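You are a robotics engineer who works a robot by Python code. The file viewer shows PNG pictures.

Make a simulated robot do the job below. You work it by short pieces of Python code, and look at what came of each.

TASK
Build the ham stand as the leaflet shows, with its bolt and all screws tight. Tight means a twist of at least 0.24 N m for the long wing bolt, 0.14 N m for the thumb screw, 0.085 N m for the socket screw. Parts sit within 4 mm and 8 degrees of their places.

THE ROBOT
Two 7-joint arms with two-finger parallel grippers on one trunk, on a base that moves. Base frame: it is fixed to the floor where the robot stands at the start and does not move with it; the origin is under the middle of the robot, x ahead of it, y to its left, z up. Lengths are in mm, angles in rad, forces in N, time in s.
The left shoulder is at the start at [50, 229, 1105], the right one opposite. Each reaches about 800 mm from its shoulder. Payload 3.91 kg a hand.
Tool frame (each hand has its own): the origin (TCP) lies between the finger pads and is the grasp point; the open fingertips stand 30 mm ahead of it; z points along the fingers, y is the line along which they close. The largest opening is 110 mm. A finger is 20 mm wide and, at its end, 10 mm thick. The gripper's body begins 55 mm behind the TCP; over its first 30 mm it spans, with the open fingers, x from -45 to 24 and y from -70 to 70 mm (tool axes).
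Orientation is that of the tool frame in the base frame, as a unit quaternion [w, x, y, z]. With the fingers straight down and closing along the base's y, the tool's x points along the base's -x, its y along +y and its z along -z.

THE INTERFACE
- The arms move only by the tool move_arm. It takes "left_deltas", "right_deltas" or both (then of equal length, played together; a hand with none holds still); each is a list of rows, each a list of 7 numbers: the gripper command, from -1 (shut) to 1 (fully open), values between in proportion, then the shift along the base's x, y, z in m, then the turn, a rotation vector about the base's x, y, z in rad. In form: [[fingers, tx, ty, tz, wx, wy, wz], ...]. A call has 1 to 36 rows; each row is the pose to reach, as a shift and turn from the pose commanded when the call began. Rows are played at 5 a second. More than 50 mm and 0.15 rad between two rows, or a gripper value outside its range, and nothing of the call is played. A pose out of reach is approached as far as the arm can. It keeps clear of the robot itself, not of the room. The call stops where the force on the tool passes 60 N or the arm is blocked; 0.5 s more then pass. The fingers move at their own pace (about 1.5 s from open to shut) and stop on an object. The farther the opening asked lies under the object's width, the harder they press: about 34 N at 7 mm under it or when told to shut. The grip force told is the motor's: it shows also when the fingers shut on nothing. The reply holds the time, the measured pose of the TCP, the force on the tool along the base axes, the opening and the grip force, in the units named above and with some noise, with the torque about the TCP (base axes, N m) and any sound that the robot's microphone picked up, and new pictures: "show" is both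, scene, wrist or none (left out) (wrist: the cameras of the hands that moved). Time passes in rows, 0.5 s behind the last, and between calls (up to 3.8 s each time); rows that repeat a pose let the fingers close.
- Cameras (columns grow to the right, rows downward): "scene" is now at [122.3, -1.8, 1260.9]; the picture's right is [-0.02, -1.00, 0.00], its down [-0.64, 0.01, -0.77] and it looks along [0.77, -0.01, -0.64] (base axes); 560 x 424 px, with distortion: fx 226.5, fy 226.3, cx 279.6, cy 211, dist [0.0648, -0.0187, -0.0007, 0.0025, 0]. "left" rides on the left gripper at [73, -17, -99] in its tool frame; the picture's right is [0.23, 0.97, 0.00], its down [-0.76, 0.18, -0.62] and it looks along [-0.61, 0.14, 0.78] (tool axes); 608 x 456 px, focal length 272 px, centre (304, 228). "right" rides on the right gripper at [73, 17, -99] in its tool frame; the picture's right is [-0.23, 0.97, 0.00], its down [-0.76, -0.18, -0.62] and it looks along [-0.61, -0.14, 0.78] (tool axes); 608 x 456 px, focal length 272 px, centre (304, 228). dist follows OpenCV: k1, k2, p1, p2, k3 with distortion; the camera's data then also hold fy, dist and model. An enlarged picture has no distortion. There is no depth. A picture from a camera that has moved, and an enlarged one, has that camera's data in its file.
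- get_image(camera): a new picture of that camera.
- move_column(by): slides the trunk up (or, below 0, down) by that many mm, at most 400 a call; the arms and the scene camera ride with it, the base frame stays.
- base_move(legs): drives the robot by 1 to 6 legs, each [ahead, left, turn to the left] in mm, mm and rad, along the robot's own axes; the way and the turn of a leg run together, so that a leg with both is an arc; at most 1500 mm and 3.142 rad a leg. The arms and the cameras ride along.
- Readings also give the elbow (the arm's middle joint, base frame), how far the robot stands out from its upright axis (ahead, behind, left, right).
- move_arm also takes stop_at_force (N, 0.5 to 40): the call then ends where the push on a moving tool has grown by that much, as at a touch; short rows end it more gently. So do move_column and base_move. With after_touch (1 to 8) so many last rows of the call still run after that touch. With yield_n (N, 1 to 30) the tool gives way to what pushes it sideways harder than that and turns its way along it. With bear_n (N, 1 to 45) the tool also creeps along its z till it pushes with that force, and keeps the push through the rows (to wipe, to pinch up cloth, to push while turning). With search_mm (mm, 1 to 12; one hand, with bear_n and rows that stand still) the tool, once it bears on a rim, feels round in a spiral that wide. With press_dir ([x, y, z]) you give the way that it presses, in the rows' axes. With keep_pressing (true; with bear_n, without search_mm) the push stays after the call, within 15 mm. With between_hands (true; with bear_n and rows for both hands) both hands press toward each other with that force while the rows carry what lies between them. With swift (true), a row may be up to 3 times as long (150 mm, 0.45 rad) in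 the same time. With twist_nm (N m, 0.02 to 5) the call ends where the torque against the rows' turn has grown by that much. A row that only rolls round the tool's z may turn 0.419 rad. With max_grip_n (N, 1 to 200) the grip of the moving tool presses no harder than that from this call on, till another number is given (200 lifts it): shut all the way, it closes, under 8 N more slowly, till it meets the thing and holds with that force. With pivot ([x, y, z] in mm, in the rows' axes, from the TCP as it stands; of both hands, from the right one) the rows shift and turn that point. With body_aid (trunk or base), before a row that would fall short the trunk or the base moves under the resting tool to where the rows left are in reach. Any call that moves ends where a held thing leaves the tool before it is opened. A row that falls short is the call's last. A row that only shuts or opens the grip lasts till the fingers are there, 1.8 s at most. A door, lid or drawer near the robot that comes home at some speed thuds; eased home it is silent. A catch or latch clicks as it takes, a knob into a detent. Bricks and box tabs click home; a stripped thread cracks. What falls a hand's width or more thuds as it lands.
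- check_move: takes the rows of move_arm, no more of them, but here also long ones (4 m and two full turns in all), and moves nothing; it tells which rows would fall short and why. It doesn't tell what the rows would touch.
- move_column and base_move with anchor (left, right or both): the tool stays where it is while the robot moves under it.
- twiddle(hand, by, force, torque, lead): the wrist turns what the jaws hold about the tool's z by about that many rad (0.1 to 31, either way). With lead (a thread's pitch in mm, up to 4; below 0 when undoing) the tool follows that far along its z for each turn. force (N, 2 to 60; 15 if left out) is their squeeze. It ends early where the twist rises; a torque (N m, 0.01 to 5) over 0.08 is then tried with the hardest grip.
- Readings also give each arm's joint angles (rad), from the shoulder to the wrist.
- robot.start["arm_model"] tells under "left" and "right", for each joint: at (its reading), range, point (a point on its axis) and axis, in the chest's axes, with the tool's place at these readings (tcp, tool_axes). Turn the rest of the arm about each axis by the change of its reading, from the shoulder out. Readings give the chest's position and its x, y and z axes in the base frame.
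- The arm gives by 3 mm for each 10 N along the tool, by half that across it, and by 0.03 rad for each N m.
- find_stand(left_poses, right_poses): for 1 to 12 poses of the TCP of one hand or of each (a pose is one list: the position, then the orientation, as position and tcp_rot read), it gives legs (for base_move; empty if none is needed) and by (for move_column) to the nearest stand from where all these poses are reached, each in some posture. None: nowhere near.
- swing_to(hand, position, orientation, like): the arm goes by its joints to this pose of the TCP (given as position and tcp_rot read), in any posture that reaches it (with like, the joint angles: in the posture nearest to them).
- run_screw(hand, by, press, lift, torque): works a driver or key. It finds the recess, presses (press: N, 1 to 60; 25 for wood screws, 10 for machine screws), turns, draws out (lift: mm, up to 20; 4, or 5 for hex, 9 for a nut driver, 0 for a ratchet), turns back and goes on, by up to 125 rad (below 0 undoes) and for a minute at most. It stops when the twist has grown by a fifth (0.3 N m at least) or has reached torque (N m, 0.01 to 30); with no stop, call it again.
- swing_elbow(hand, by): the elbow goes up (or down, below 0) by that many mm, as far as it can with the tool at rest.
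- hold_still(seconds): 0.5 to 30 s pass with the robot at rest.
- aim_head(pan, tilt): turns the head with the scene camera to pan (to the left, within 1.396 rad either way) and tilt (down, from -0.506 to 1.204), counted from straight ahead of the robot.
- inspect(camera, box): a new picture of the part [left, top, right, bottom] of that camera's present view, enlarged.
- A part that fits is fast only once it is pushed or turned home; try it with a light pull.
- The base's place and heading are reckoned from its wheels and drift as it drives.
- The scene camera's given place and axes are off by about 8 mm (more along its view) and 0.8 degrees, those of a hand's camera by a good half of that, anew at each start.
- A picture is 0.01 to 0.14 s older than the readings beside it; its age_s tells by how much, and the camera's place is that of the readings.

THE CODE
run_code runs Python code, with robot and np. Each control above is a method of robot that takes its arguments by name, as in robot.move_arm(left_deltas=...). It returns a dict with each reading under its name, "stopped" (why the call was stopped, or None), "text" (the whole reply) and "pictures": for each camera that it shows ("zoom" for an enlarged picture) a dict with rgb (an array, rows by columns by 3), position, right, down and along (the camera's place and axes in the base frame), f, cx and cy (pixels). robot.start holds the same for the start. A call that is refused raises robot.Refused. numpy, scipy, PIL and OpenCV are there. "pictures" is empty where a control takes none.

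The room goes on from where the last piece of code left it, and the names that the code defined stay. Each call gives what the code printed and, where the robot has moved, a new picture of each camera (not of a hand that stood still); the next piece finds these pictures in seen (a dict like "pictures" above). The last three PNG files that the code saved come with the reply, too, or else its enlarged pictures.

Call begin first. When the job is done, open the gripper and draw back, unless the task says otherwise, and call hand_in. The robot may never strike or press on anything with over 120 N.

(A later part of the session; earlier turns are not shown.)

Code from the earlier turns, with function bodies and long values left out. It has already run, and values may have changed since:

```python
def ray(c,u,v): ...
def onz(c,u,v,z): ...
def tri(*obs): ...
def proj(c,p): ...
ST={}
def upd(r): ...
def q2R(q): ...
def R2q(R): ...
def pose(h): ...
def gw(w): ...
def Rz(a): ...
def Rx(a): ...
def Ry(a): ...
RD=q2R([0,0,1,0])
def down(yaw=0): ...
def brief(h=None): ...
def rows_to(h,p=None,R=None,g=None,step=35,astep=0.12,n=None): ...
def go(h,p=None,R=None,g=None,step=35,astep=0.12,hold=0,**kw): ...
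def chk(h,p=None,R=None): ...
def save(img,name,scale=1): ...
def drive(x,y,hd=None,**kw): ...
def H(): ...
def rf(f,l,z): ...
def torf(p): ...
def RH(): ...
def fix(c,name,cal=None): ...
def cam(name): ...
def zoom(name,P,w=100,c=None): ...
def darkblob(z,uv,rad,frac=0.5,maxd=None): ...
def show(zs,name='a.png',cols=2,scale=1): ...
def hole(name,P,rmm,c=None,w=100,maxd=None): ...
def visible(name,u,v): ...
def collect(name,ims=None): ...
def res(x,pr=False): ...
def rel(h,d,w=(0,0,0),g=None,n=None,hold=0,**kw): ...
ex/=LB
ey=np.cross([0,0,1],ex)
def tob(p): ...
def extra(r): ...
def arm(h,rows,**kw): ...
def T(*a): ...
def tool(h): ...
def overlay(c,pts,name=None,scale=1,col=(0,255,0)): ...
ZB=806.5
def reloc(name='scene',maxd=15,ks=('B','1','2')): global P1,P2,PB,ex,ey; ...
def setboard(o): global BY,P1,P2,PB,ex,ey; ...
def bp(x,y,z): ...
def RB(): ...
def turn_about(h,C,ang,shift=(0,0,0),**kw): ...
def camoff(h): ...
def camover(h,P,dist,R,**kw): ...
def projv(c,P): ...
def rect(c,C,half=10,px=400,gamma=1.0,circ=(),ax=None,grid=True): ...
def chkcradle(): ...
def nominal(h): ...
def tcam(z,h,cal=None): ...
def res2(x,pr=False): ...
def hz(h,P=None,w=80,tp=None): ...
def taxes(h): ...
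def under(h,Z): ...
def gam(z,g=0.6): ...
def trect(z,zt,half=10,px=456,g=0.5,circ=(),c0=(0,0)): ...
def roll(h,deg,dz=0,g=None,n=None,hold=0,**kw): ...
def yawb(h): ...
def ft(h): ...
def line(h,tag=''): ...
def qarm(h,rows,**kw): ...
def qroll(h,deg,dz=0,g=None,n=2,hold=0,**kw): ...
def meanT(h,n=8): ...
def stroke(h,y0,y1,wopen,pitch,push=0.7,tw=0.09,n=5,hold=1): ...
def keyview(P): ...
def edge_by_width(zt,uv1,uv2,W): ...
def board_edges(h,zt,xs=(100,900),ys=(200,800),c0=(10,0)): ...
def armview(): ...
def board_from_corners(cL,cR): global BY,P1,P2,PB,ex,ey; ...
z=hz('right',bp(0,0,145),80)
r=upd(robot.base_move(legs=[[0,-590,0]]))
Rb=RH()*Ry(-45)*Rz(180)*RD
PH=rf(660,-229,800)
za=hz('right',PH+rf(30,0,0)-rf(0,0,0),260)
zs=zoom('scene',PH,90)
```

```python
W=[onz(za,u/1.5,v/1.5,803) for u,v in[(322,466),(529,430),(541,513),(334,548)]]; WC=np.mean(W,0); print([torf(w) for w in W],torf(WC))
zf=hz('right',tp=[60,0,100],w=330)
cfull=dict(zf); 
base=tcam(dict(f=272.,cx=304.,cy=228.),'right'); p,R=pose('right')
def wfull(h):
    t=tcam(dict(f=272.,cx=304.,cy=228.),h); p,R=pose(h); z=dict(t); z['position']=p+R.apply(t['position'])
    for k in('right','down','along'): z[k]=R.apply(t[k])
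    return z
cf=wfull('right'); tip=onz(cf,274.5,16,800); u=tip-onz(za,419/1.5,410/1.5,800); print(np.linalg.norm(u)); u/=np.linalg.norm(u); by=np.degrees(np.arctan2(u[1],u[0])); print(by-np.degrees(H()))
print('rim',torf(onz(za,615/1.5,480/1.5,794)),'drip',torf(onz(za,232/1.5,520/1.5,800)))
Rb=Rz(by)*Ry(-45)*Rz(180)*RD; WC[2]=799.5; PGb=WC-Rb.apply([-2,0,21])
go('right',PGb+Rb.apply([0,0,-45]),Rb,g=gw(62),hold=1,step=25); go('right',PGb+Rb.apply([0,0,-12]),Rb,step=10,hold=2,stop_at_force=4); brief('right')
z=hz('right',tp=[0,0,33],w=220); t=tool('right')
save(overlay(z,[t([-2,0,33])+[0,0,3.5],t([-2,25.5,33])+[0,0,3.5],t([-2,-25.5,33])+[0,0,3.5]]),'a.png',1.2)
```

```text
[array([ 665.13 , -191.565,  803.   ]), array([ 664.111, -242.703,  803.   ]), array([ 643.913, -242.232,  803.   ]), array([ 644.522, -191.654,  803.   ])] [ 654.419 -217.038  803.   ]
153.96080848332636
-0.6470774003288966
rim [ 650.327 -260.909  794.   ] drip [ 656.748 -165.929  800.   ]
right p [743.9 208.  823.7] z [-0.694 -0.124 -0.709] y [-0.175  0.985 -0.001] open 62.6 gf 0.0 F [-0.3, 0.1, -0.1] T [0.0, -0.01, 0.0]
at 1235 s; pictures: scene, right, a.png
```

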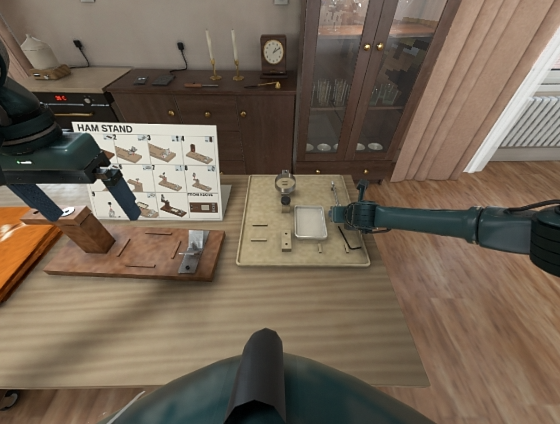

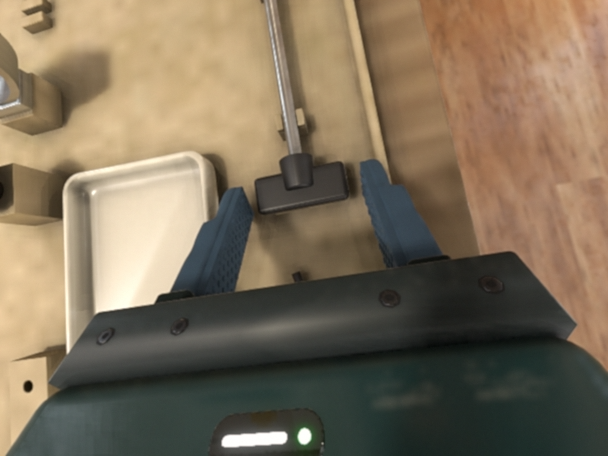

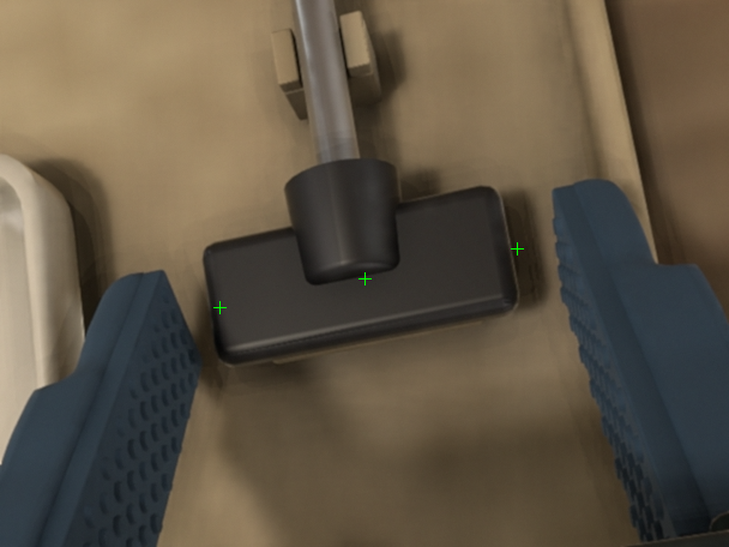

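```python
p,R=pose('right')
rel('right',R.apply([0.5,-0.9,0]),g=gw(57),hold=2)
r=rel('right',R.apply([0,0,12]),n=12,stop_at_force=3,hold=1); brief('right')
if r['stopped']: rel('right',[0,0,1])
rel('right',[0,0,0],g=-1,hold=3); brief('right')
z0=hz('right',tp=[20,0,40],w=260)
rel('right',[0,0,14],n=4); rel('right',[0,0,50],n=3); brief('right')
z=hz('right',tp=[20,0,40],w=260); show([gam(z0,0.8),gam(z,0.8)])
```

```text
right p [735.7 206.5 817. ] z [-0.694 -0.124 -0.709] y [-0.175  0.985 -0.001] open 56.7 gf 0.1 F [-0.2, 0.8, -0.9] T [0.02, 0.01, 0.01]
right p [735.8 206.5 817. ] z [-0.694 -0.125 -0.709] y [-0.177  0.984 -0.   ] open 51.0 gf 33.7 F [0.2, -0.9, 0.1] T [0.01, -0.04, 0.01]
right p [735.2 205.3 879.1] z [-0.694 -0.125 -0.709] y [-0.177  0.984 -0.   ] open 51.0 gf 33.9 F [-0.1, 0.7, -0.2] T [0.02, -0.02, 0.0]
at 1242 s; pictures: scene, right, a.png
```

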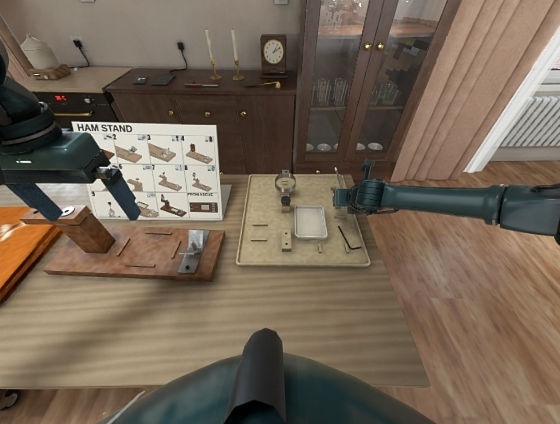

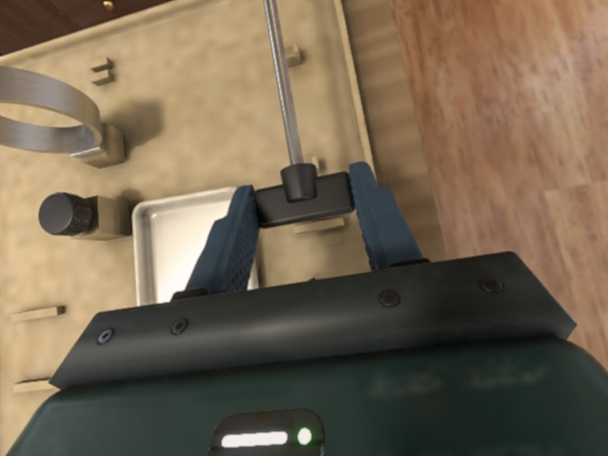

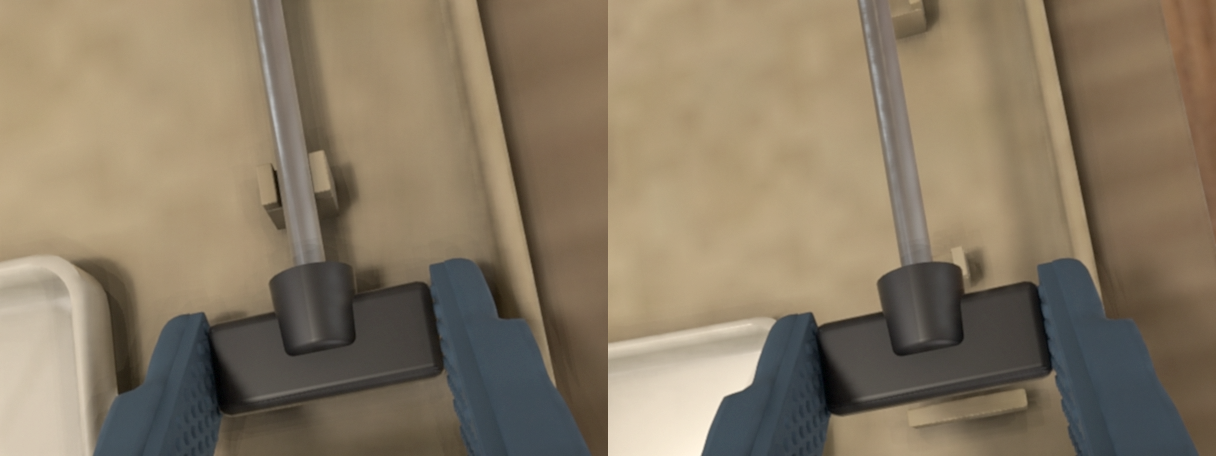

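```python
Rb=RH()*Ry(-45)*Rz(180)*RD
upd(robot.move_column(by=float(1255-ST['chest position'][2])))
go('right',rf(500,-229,1180),Rb,step=30); brief('right'); print(ST['right_joint angles'])
zt=pose('right')[1].apply([0,0,1])
print(robot.check_move(right_deltas=[[-1,0,0,0,*(zt*-np.pi*i/16)] for i in range(1,17)])['text'])
r=rel('right',[0,0,0],-zt*np.pi,n=24,hold=2); brief('right'); print(ST['right_joint angles'])
go('left',rf(360,330,1120),RH()*RD)
r=upd(robot.base_move(legs=[[0,560,0]])); print(extra(r),ST['robot x, y, heading'])
r=upd(robot.aim_head(pan=-0.15,tilt=0.65))
```

```text
right p [ 871.8  244.9 1179.5] z [-0.699 -0.134 -0.703] y [-0.186  0.982 -0.002] open 51.0 gf 33.9 F [-0.2, 0.9, -0.1] T [-0.01, -0.05, -0.02]
[1.885, 1.068, -1.719, 2.19, -2.108, 1.265, 1.229]
every row is in reach
right p [ 870.1  245.  1179.5] z [-0.696 -0.136 -0.705] y [ 0.187 -0.982  0.004] open 51.0 gf 33.7 F [0.0, -0.2, -1.0] T [-0.02, 0.01, -0.02]
[2.246, 1.002, -2.135, 2.185, -2.044, 1.086, -1.819]
[] [1513.5, -452.6, -2.95]
at 1259 s; pictures: scene, right, left
```

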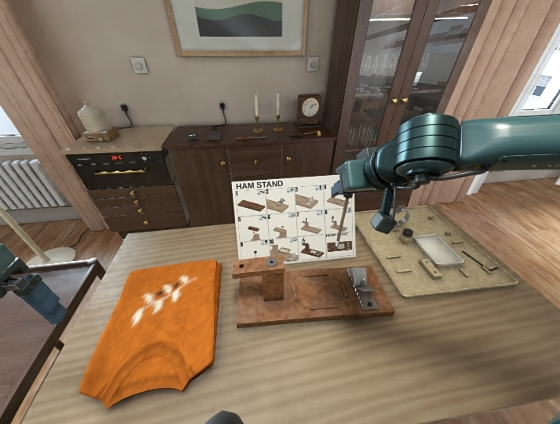

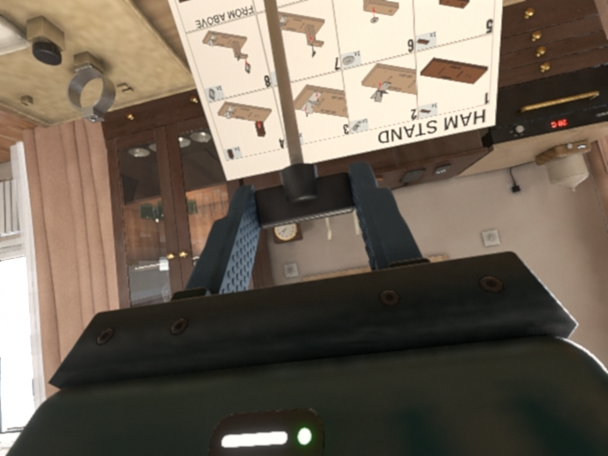

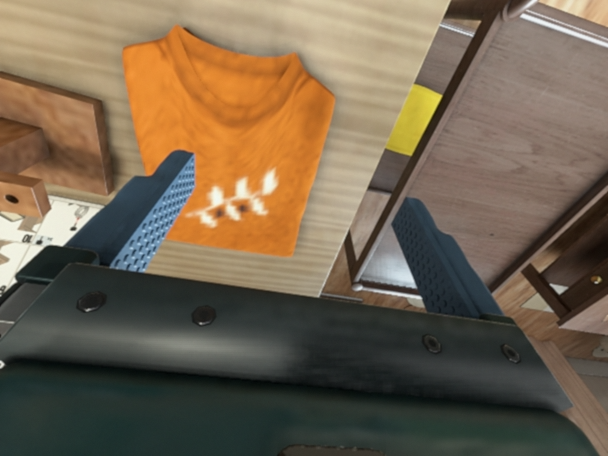

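```python
c=fix(seen['scene'],'scene')
cL=onz(c,237,322,ZB); cR=onz(c,396,309,ZB); board_from_corners(cL,cR)
c=cam('scene'); z1=zoom('scene',cL,50,c); z2=zoom('scene',cR,50,c)
go('left',bp(-215,25,215),RB()*Rz(12)*Rx(-72)*RD,hold=2); brief('left')
zs=zoom('scene',bp(0,0,146),50); zl=hz('left',bp(0,0,146),80)
show([rect(z1,cL,20,400,0.8),rect(z2,cR,20,400,0.8),zs,zl],cols=2,scale=0.9)
for yw in(45,60,75):
    Rv=RB()*Rz(yw)*Ry(-45)*RD
    t=robot.check_move(right_deltas=rows_to('right',bp(0,0,150+187)-Rv.apply([0,0,15]),Rv,n=6)+rows_to('right',bp(0,0,185)-Rv.apply([0,0,15]),Rv,n=1))['text']; print(yw,t)
```

```text
len 443.93866368782255 yaw -3.8069718353132203 [524.417 -75.246 806.5  ]
left p [ 987.3 -694.4 1021. ] z [-0.314  0.897 -0.31 ] y [ 0.101 -0.293 -0.951] open 109.6 gf 0.1 F [-0.2, 0.3, -0.1] T [-0.01, -0.01, 0.0]
45 every row is in reach
60 right hand would fall short: row 7 (row 7: joint 7 at its end (1 is at the shoulder); short by 142.0 mm and 0.017 rad; another posture of the arm reaches the last pose; with body_aid the robot looks for a place from which the rows are in reach)
75 right hand would fall short: row 5, 6, 7 (row 5: joint 7 at its end (1 is at the shoulder); short by 18.0 mm and 0.157 rad; another posture of the arm reaches the last pose; with body_aid the robot looks for a place from which the rows are in reach)
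at 1262 s; pictures: scene, left, a.png
```

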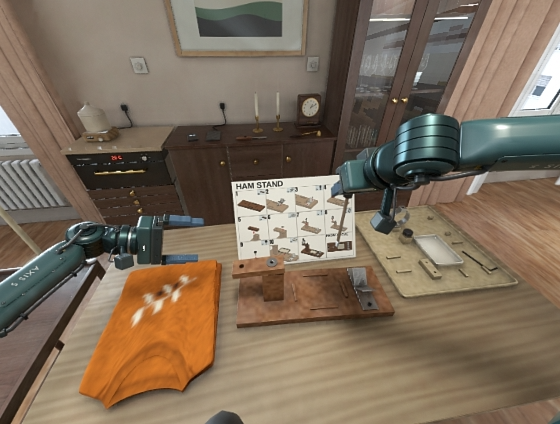

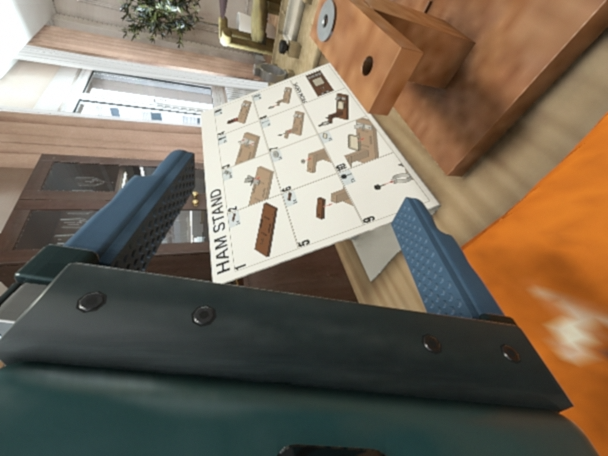

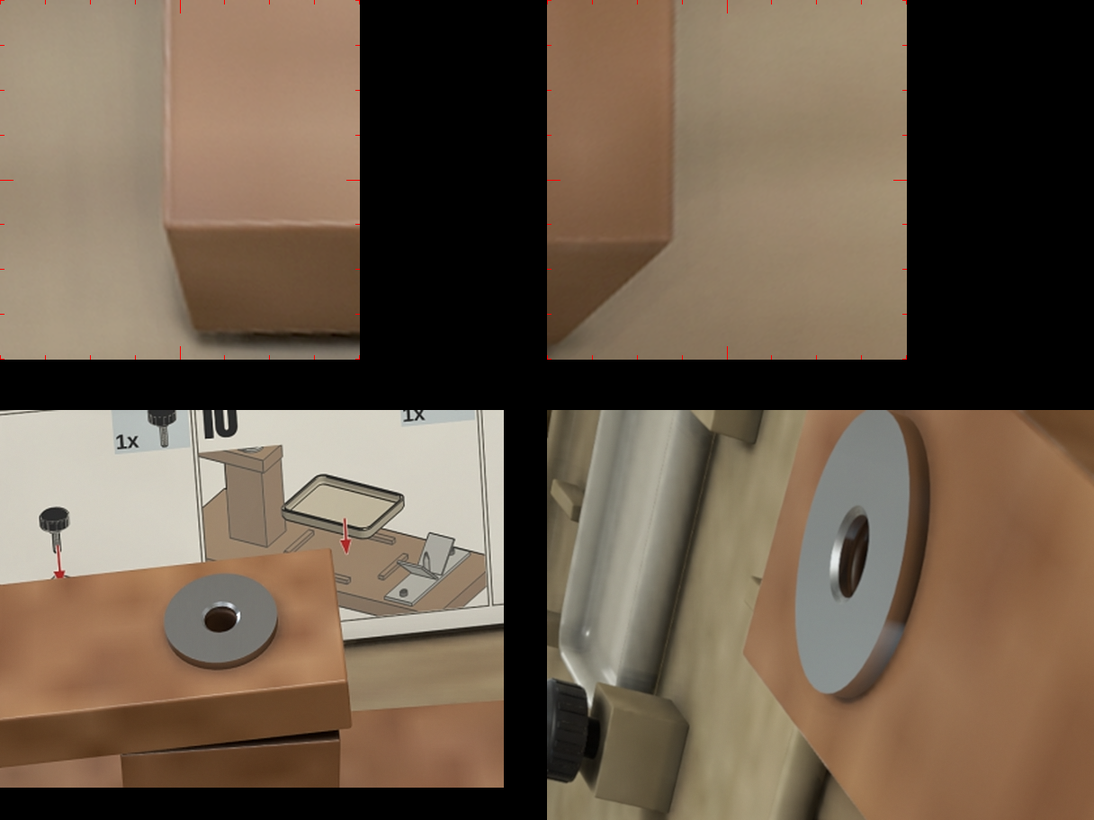

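```python
board_from_corners(cL-1.6*ex-4.9*ey,cR-6.1*ex-6.7*ey)
PWH,e=T((zs,0.9,(221,206)),(zl,0.9,(303,142))); print(tob(PWH),e)
go('left',bp(-215,5,215),RB()*Rz(4)*Rx(-72)*RD,hold=2)
Rv=RB()*Rz(40)*Ry(-45)*RD
WT=np.array([-2,0,21.]); DT=np.array([1,0,1.])/2**.5; TT=WT+DT*173
go('right',PWH+[0,0,45]-Rv.apply(TT),Rv,hold=1); go('right',PWH+[0,0,20]-Rv.apply(TT),Rv,hold=3,step=10); brief('right')
t=tool('right')
zs=zoom('scene',PWH+[0,0,85],150); zl=hz('left',PWH+[0,0,85],260)
save(overlay(zs,[t(TT),t(WT+DT*19),PWH],scale=1.7),'a.png'); save(overlay(zl,[t(TT),t(WT+DT*19),PWH],scale=1.7),'b.png')
```

```text
len 439.4423501936736 yaw -4.04166175874343 [519.476 -69.135 806.5  ]
[ -2.427   0.185 146.264] [0.275 0.275]
right p [1002.  -473.8 1159.2] z [-0.485 -0.516 -0.706] y [ 0.729 -0.684 -0.001] open 51.0 gf 33.4 F [-0.2, 0.5, -0.1] T [-0.01, -0.06, 0.01]
at 1266 s; pictures: scene, right, left, a.png, b.png
```

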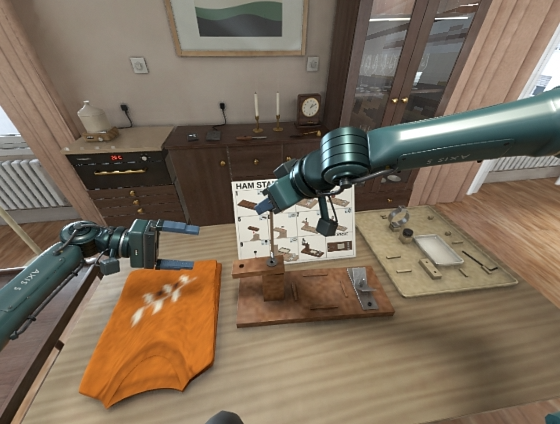

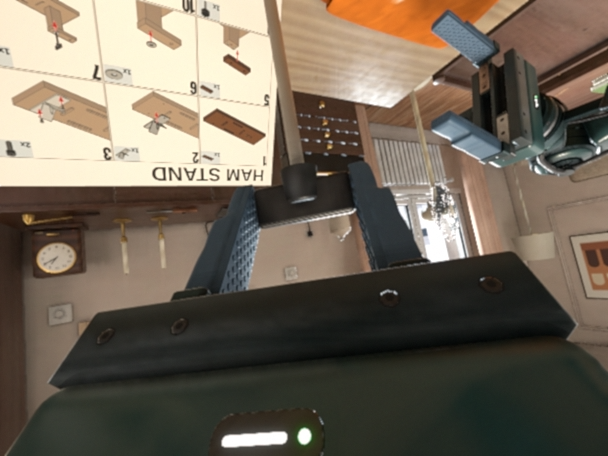

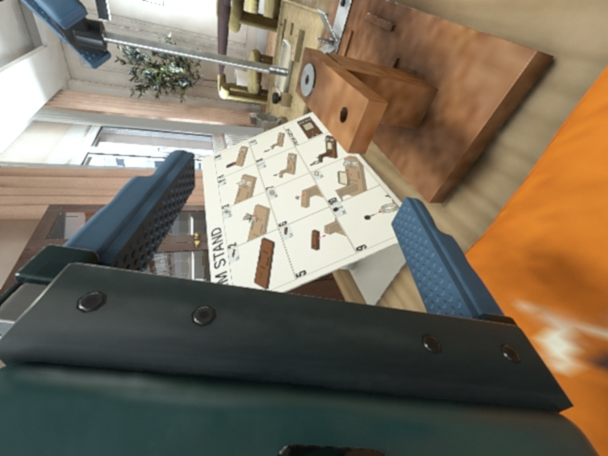

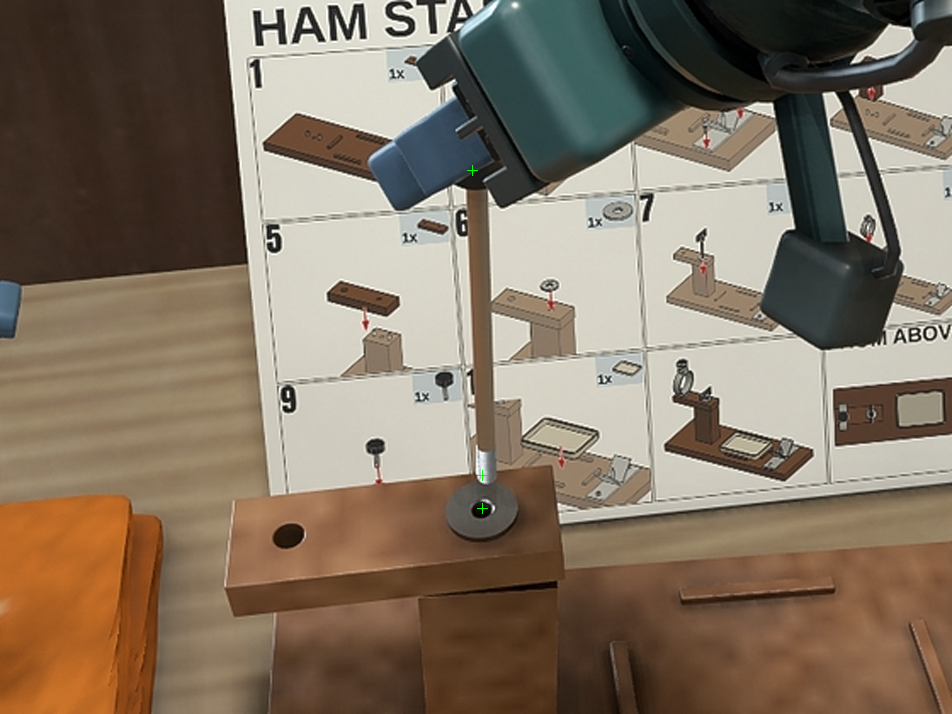

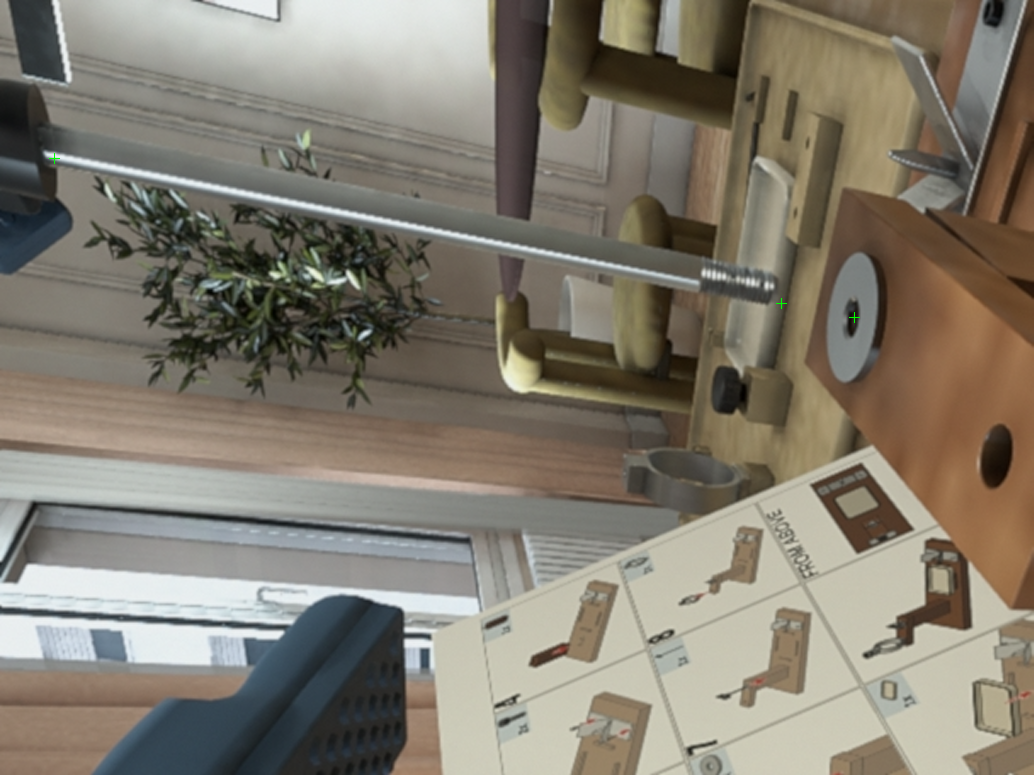

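```python
def axis2(*views):
    N=[];D=[]
    for c,s,a_,b_ in views:
        o,d1=ray(c,(a_[0]+.5)/s-.5,(a_[1]+.5)/s-.5); _,d2=ray(c,(b_[0]+.5)/s-.5,(b_[1]+.5)/s-.5); n=np.cross(d1,d2); n/=np.linalg.norm(n); N.append(n); D.append(n@o)
    return lambda z: np.linalg.solve(np.array(N+[[0,0,1]]),np.array(D+[z]))
ax=axis2((zs,1.7,(478,195),(486.5,450)),(zl,1.7,(60,146),(700,273)))
for zz_ in(PWH[2],PWH[2]+20,PWH[2]+170): print(tob(ax(zz_)))
print('washer',tob(T((zs,1.7,(482,510)),(zl,1.7,(851,317)))[0]),'tip',tob(T((zs,1.7,(487,480)),(zl,1.7,(775,288)))[0]))
```

```text
[  0.061  -2.406 146.264]
[ -0.013  -2.375 166.264]
[ -0.57   -2.144 316.264]
washer [ -2.386  -0.343 146.438] tip [ -0.105  -2.883 167.381]
at 1266 s; pictures: none, as the robot has not moved
```

```python
rel('right',-2.35*ex+2.1*ey+[0,0,-15],n=4,hold=3); brief('right')
def boltview(dz=12):
    zs=zoom('scene',PWH+[0,0,dz],40); zl=hz('left',PWH+[0,0,dz],70); up=np.array([0,0,1.])
    show([rect(zs,PWH,20,480,0.7,ax=(ex,up)),rect(zl,PWH,20,480,0.7,ax=(ey,up))]); return zs,zl
zs,zl=boltview(5); print(tob(zs['position']),tob(zl['position']))
```

```text
right p [ 999.1 -476.8 1144.2] z [-0.485 -0.516 -0.706] y [ 0.729 -0.684 -0.001] open 51.0 gf 33.8 F [-0.5, -0.4, -0.3] T [-0.03, -0.04, -0.04]
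[ -16.65  -397.28   614.519] [-293.369  -74.795  259.541]
at 1267 s; pictures: scene, right, a.png
```

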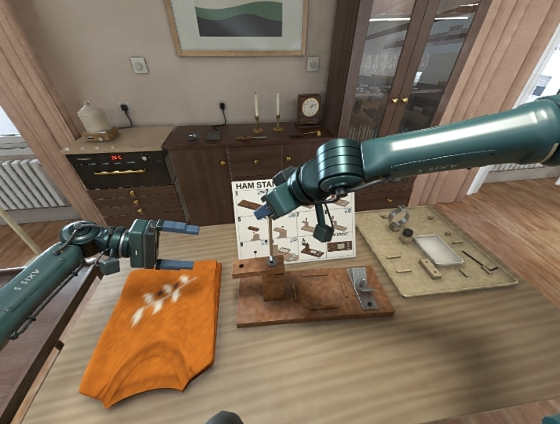

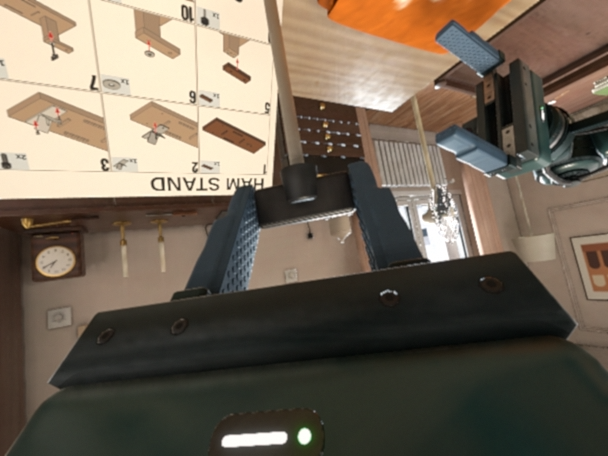

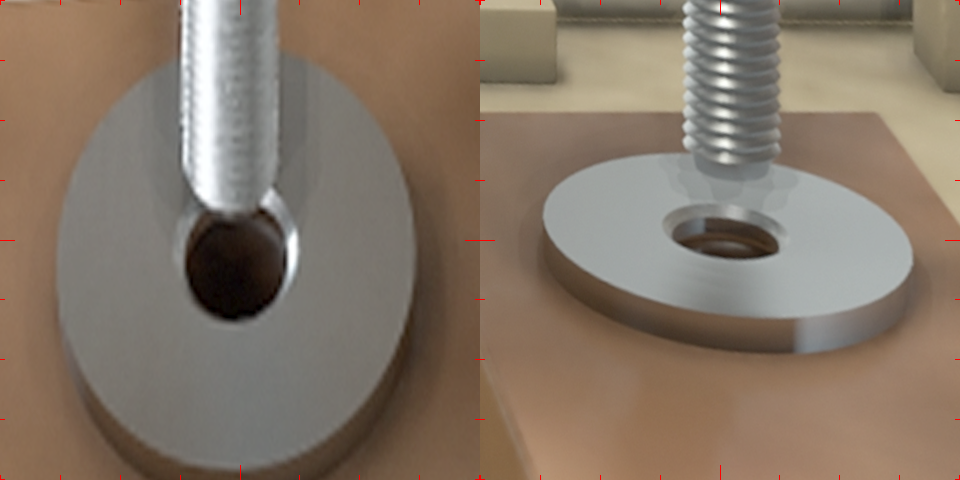

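```python
rel('right',0.6*ex-0.35*ey,hold=1)
r=rel('right',[0,0,-12]+0.3*ex,n=12,stop_at_force=3); line('right')
if not r['stopped']:
    r=rel('right',[0,0,-22]+1.3*ex,n=22,stop_at_force=3); line('right')
zs,zl=boltview(5)
```

```text
yaw 39.9 [1000.7 -477.2 1132.6] open 51.0 F [ 0.2 -0.6 -1. ] T [ 0.03 -0.01  0.  ]
 yaw 39.8 [1000.7 -476.  1110.4] open 51.0 F [-0.7  0.  -1.6] T [0.   0.02 0.02]
at 1276 s; pictures: scene, right, a.png
```

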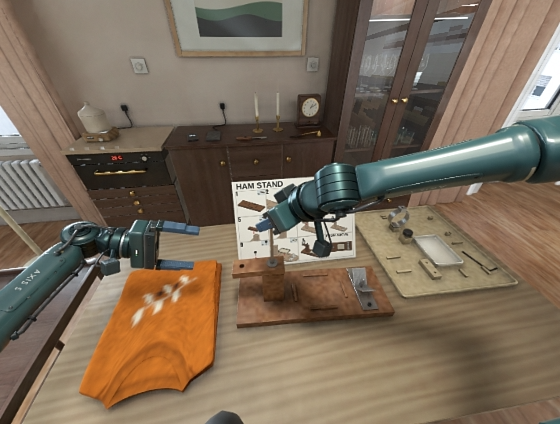

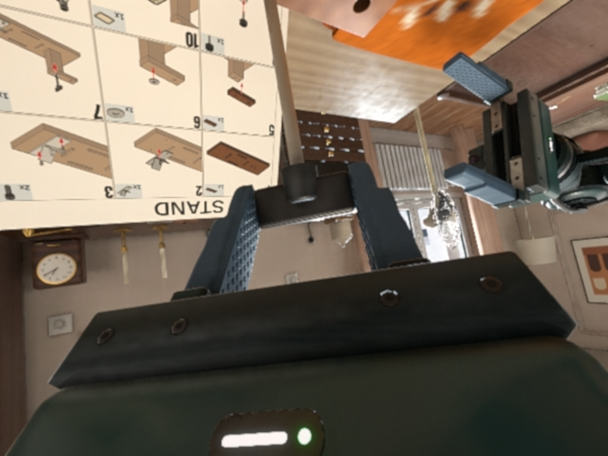

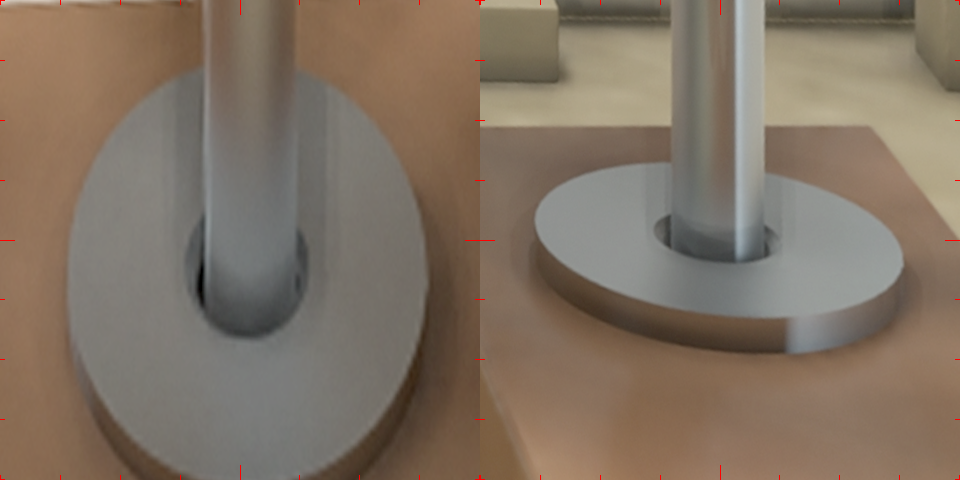

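```python
for dz,n,dx in[(-30,15,0.5),(-40,16,0),(-35,16,0),(-25,25,0)]:
    r=rel('right',np.array([0,0,dz])+dx*ex,n=n,stop_at_force=4); line('right')
    if r['stopped']: break
zl=hz('left',PWH+[0,0,15],120); zs=zoom('scene',PWH+[0,0,5],70); show([gam(zl,0.7),gam(zs,0.7)])
```

```text
yaw 39.9 [1000.5 -474.5 1080.1] open 51.0 F [-0.7 -0.2 -1.1] T [-0.08 -0.04  0.01]
 yaw 39.8 [ 999.5 -475.4 1039.4] open 51.0 F [ 0.6  0.1 -1. ] T [-0.01 -0.02  0.  ]
 yaw 39.9 [1000.1 -473.9 1005.2] open 51.0 F [ 0.3 -0.2  0. ] T [-0.01 -0.01  0.  ]
  >> ["stopped in row 22 (right hand): the force on the tool changed by as much as was asked; the commanded pose now lies on the row's line, as far along as the tool got"]
STOP: stopped in row 22 (right hand): the force on the tool changed by as much as was asked; the commanded pose now lies on the row's line, as far along as the tool got
 yaw 40.0 [ 999.8 -475.1  986.9] open 51.0 F [0.6 0.  0.5] T [-0.09 -0.1   0.01]
at 1291 s; pictures: scene, right, a.png
```

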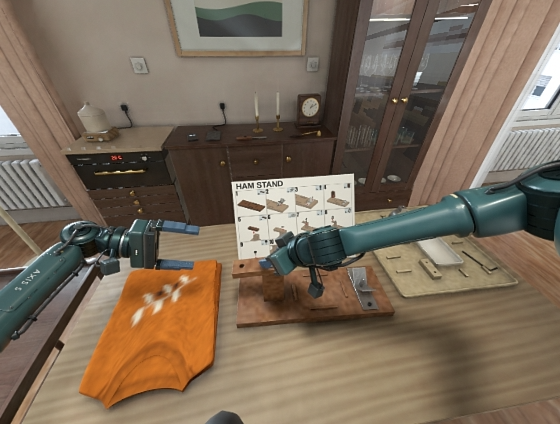

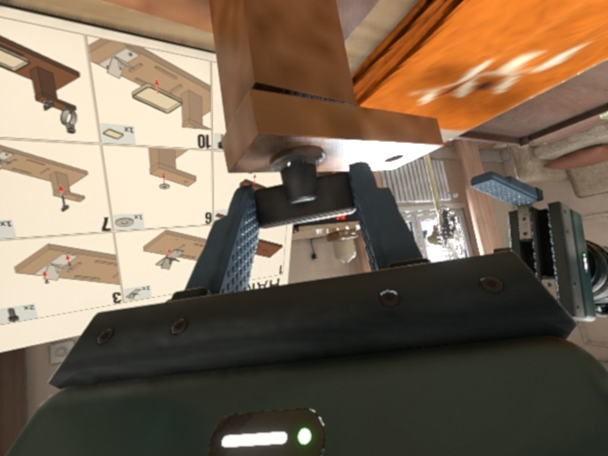

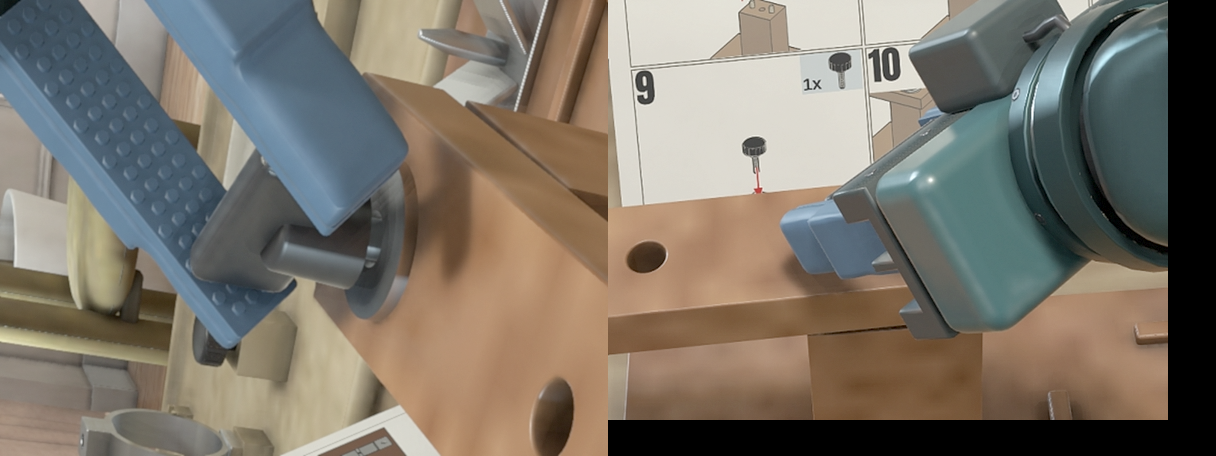

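```python
p,R=pose('right'); WCB=p+R.apply([-2,0,21]); print(tob(WCB))
rel('right',[0,0,0],g=gw(62),hold=2); rel('right',R.apply([0,0,-40])+[0,0,20],n=5)
go('left',bp(-270,5,215),RB()*Rz(4)*Rx(-72)*RD)
Rt=RB()*Rz(40)*RD
go('right',WCB+[0,0,110],Rt); go('right',WCB+[0,0,48],Rt,hold=2,step=20); brief('right'); print(ST['right_joint angles'])
ZWT=WCB[2]+10
z=hz('right',tp=[0,0,40],w=160); zt=pose('right')[0][2]-ZWT; zl=hz('left',WCB,100)
show([trect(z,zt,32,456,0.6),gam(zl,0.7)])
```

```text
[ -3.24    2.06  166.982]
right p [ 988.5 -485.2 1020.9] z [-0.006 -0.002 -1.   ] y [ 0.729 -0.685 -0.002] open 62.1 gf 0.1 F [0.2, -0.1, 0.2] T [0.0, -0.04, -0.04]
[1.82, 0.236, -2.115, 1.353, -1.206, 1.168, -2.791]
at 1298 s; pictures: scene, right, left, a.png
```

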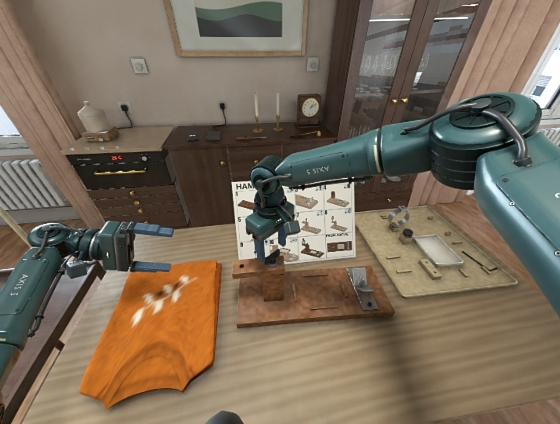

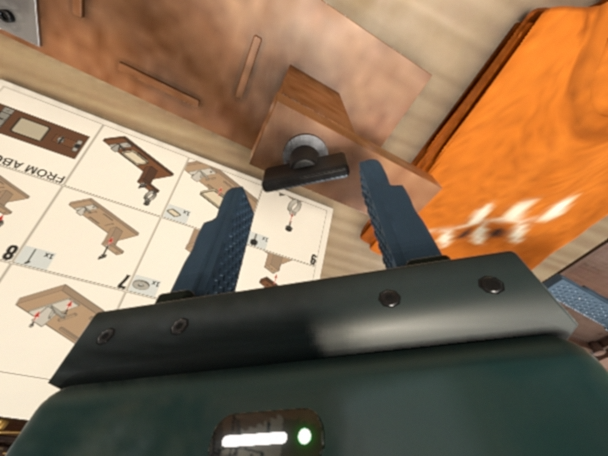

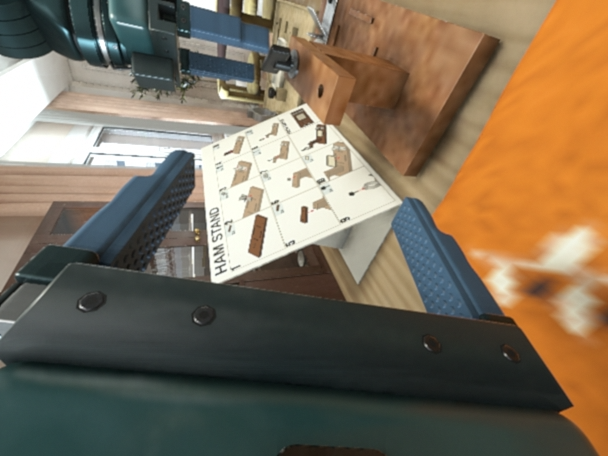

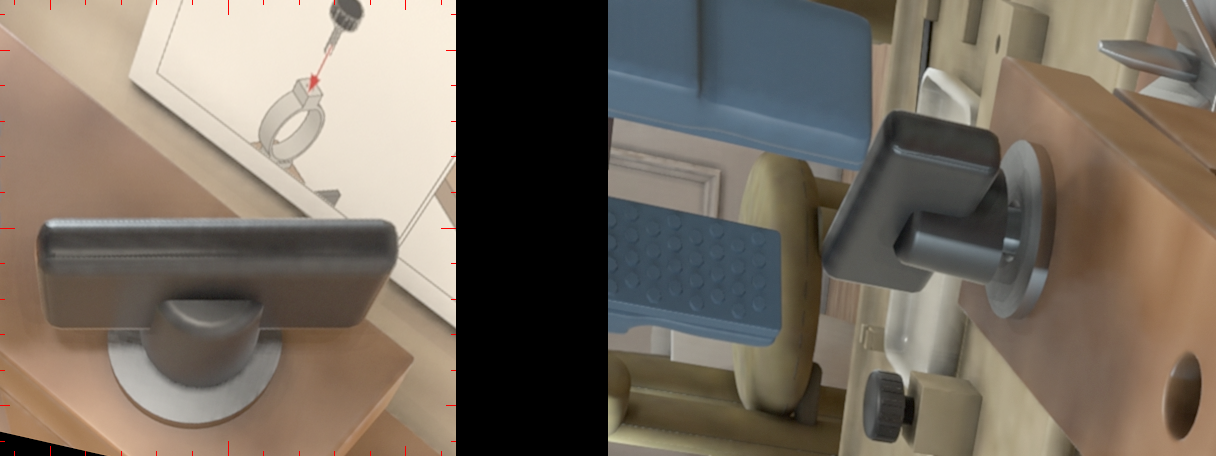

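```python
a,b=taxes('right'); p,R=pose('right')
r=rel('right',-1.5*a-2.0*b,n=1,hold=1)
p,R=pose('right')
r=rel('right',[0,0,998-p[2]],n=4,hold=1,stop_at_force=4)
line('right'); print(ft('right'))
zr=hz('right',tp=[0,0,15],w=200)
zs=zoom('scene',PWH+[0,0,25],70); zl=hz('left',PWH+[0,0,25],120)
show([zr,zs,zl],cols=2)
```

```text
yaw 39.8 [ 990.7 -484.8  997.7] open 62.1 F [0.3 0.1 0.2] T [ 0.   -0.01 -0.04]
(array([0.3, 0.1, 0.2]), array([ 0.  , -0.01, -0.04]))
at 1300 s; pictures: scene, right, a.png
```

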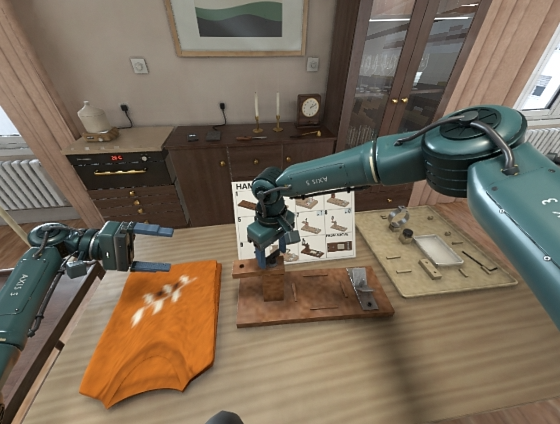

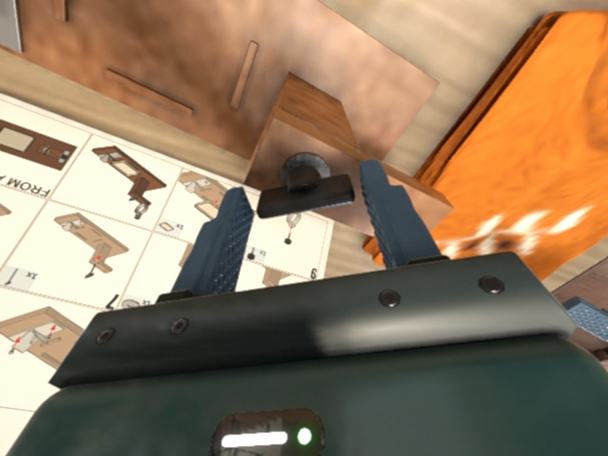

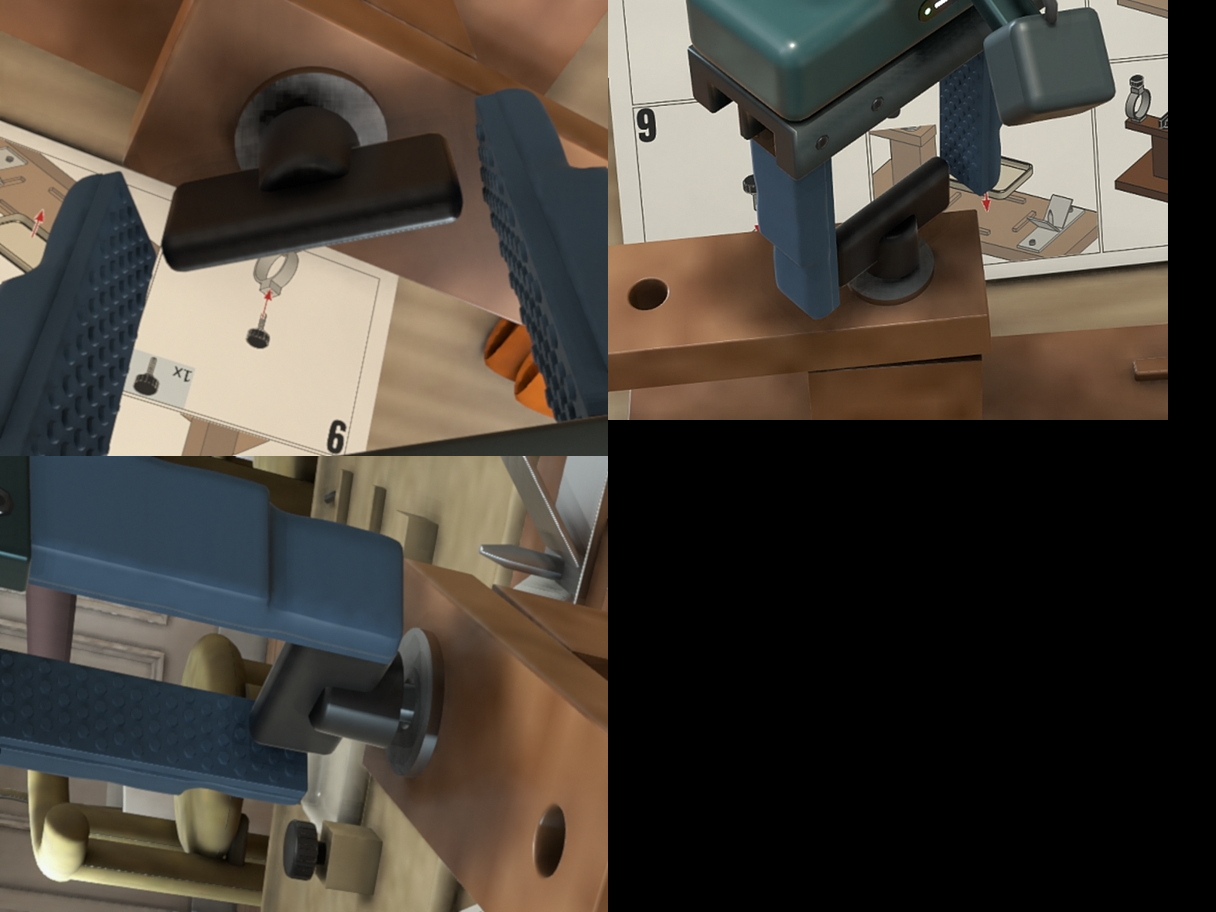

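```python
zr=hz('right',tp=[0,0,15],w=150)
p,R=pose('right')
im1=trect(zr,p[2]-ZWT,35,456,0.5)
r=qroll('right',0,0,g=-1,n=1,hold=2)
line('right'); print(meanT('right'))
zr=hz('right',tp=[0,0,15],w=150); p,R=pose('right')
show([im1,trect(zr,p[2]-ZWT,35,456,0.5)])
```

```text
yaw 39.9 [ 990.  -485.2  997.8] open 51.1 F [3.7 1.  0.2] T [-0.01  0.01  0.03]
(array([ 2.962,  0.025,  0.388, -0.004,  0.019,  0.01 ]), np.float64(0.006373774391990981))
at 1305 s; pictures: scene, right, a.png
```

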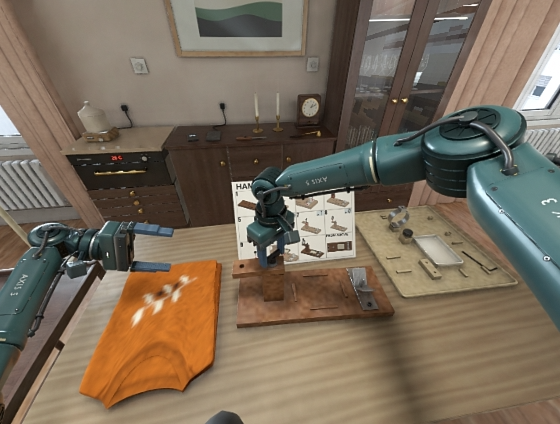

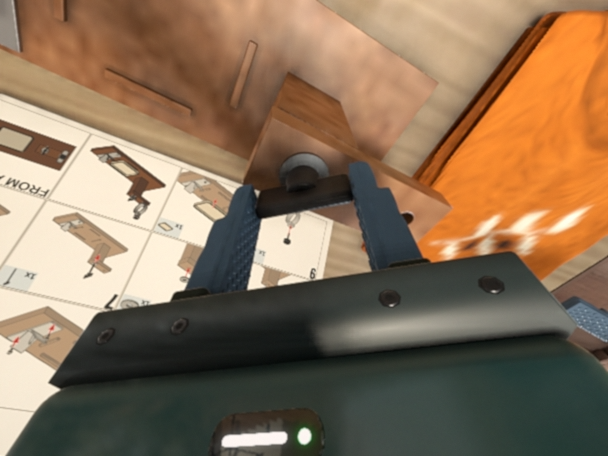

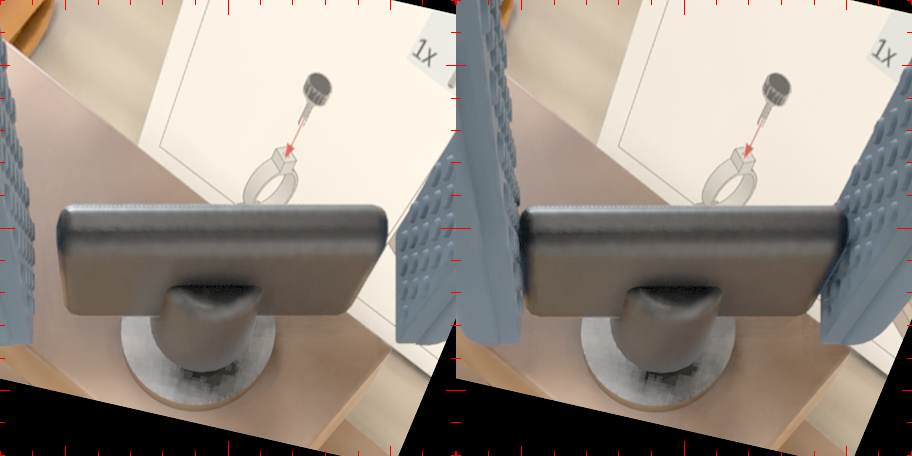

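```python
r=rel('right',[0.5,0,-1.2],n=1,hold=2); line('right')
for i in range(4):
    r=qroll('right',-45,-0.15,n=3,hold=1,twist_nm=0.2); line('right',str(r['stopped'])); e=extra(r)
    if e: print(e)
    if r['stopped']: break
print(meanT('right'))
boltview()
```

```text
yaw 39.9 [ 990.  -485.2  997.8] open 51.1 F [0.4 1.1 2.1] T [ 0.   -0.02  0.05]
None yaw -5.3 [ 990.1 -485.4  997.7] open 51.1 F [-0.1  0.   1.7] T [-0.01 -0.01  0.01]
["right joints allow a turn about the tool's z of: [5.061, -1.047]"]
None yaw -50.6 [ 990.  -485.7  997.5] open 51.1 F [-2.3 -2.3  1.5] T [ 0.04 -0.07 -0.03]
["right joints allow a turn about the tool's z of: [4.363, -1.745]"]
None yaw -95.5 [ 989.9 -486.2  997.8] open 51.1 F [-3.  -2.4  2.4] T [ 0.01 -0.03  0.03]
["right joints allow a turn about the tool's z of: [3.665, -2.618]"]
None yaw -140.5 [ 989.6 -486.1  997.6] open 51.1 F [-2.6 -0.9  2.8] T [ 0.03 -0.03  0.05]
["right joints allow a turn about the tool's z of: [2.793, -3.316]"]
(array([-2.825, -0.95 ,  2.712,  0.003, -0.041,  0.012]), np.float64(0.004238956239453292))
at 1314 s; pictures: scene, right, a.png
```

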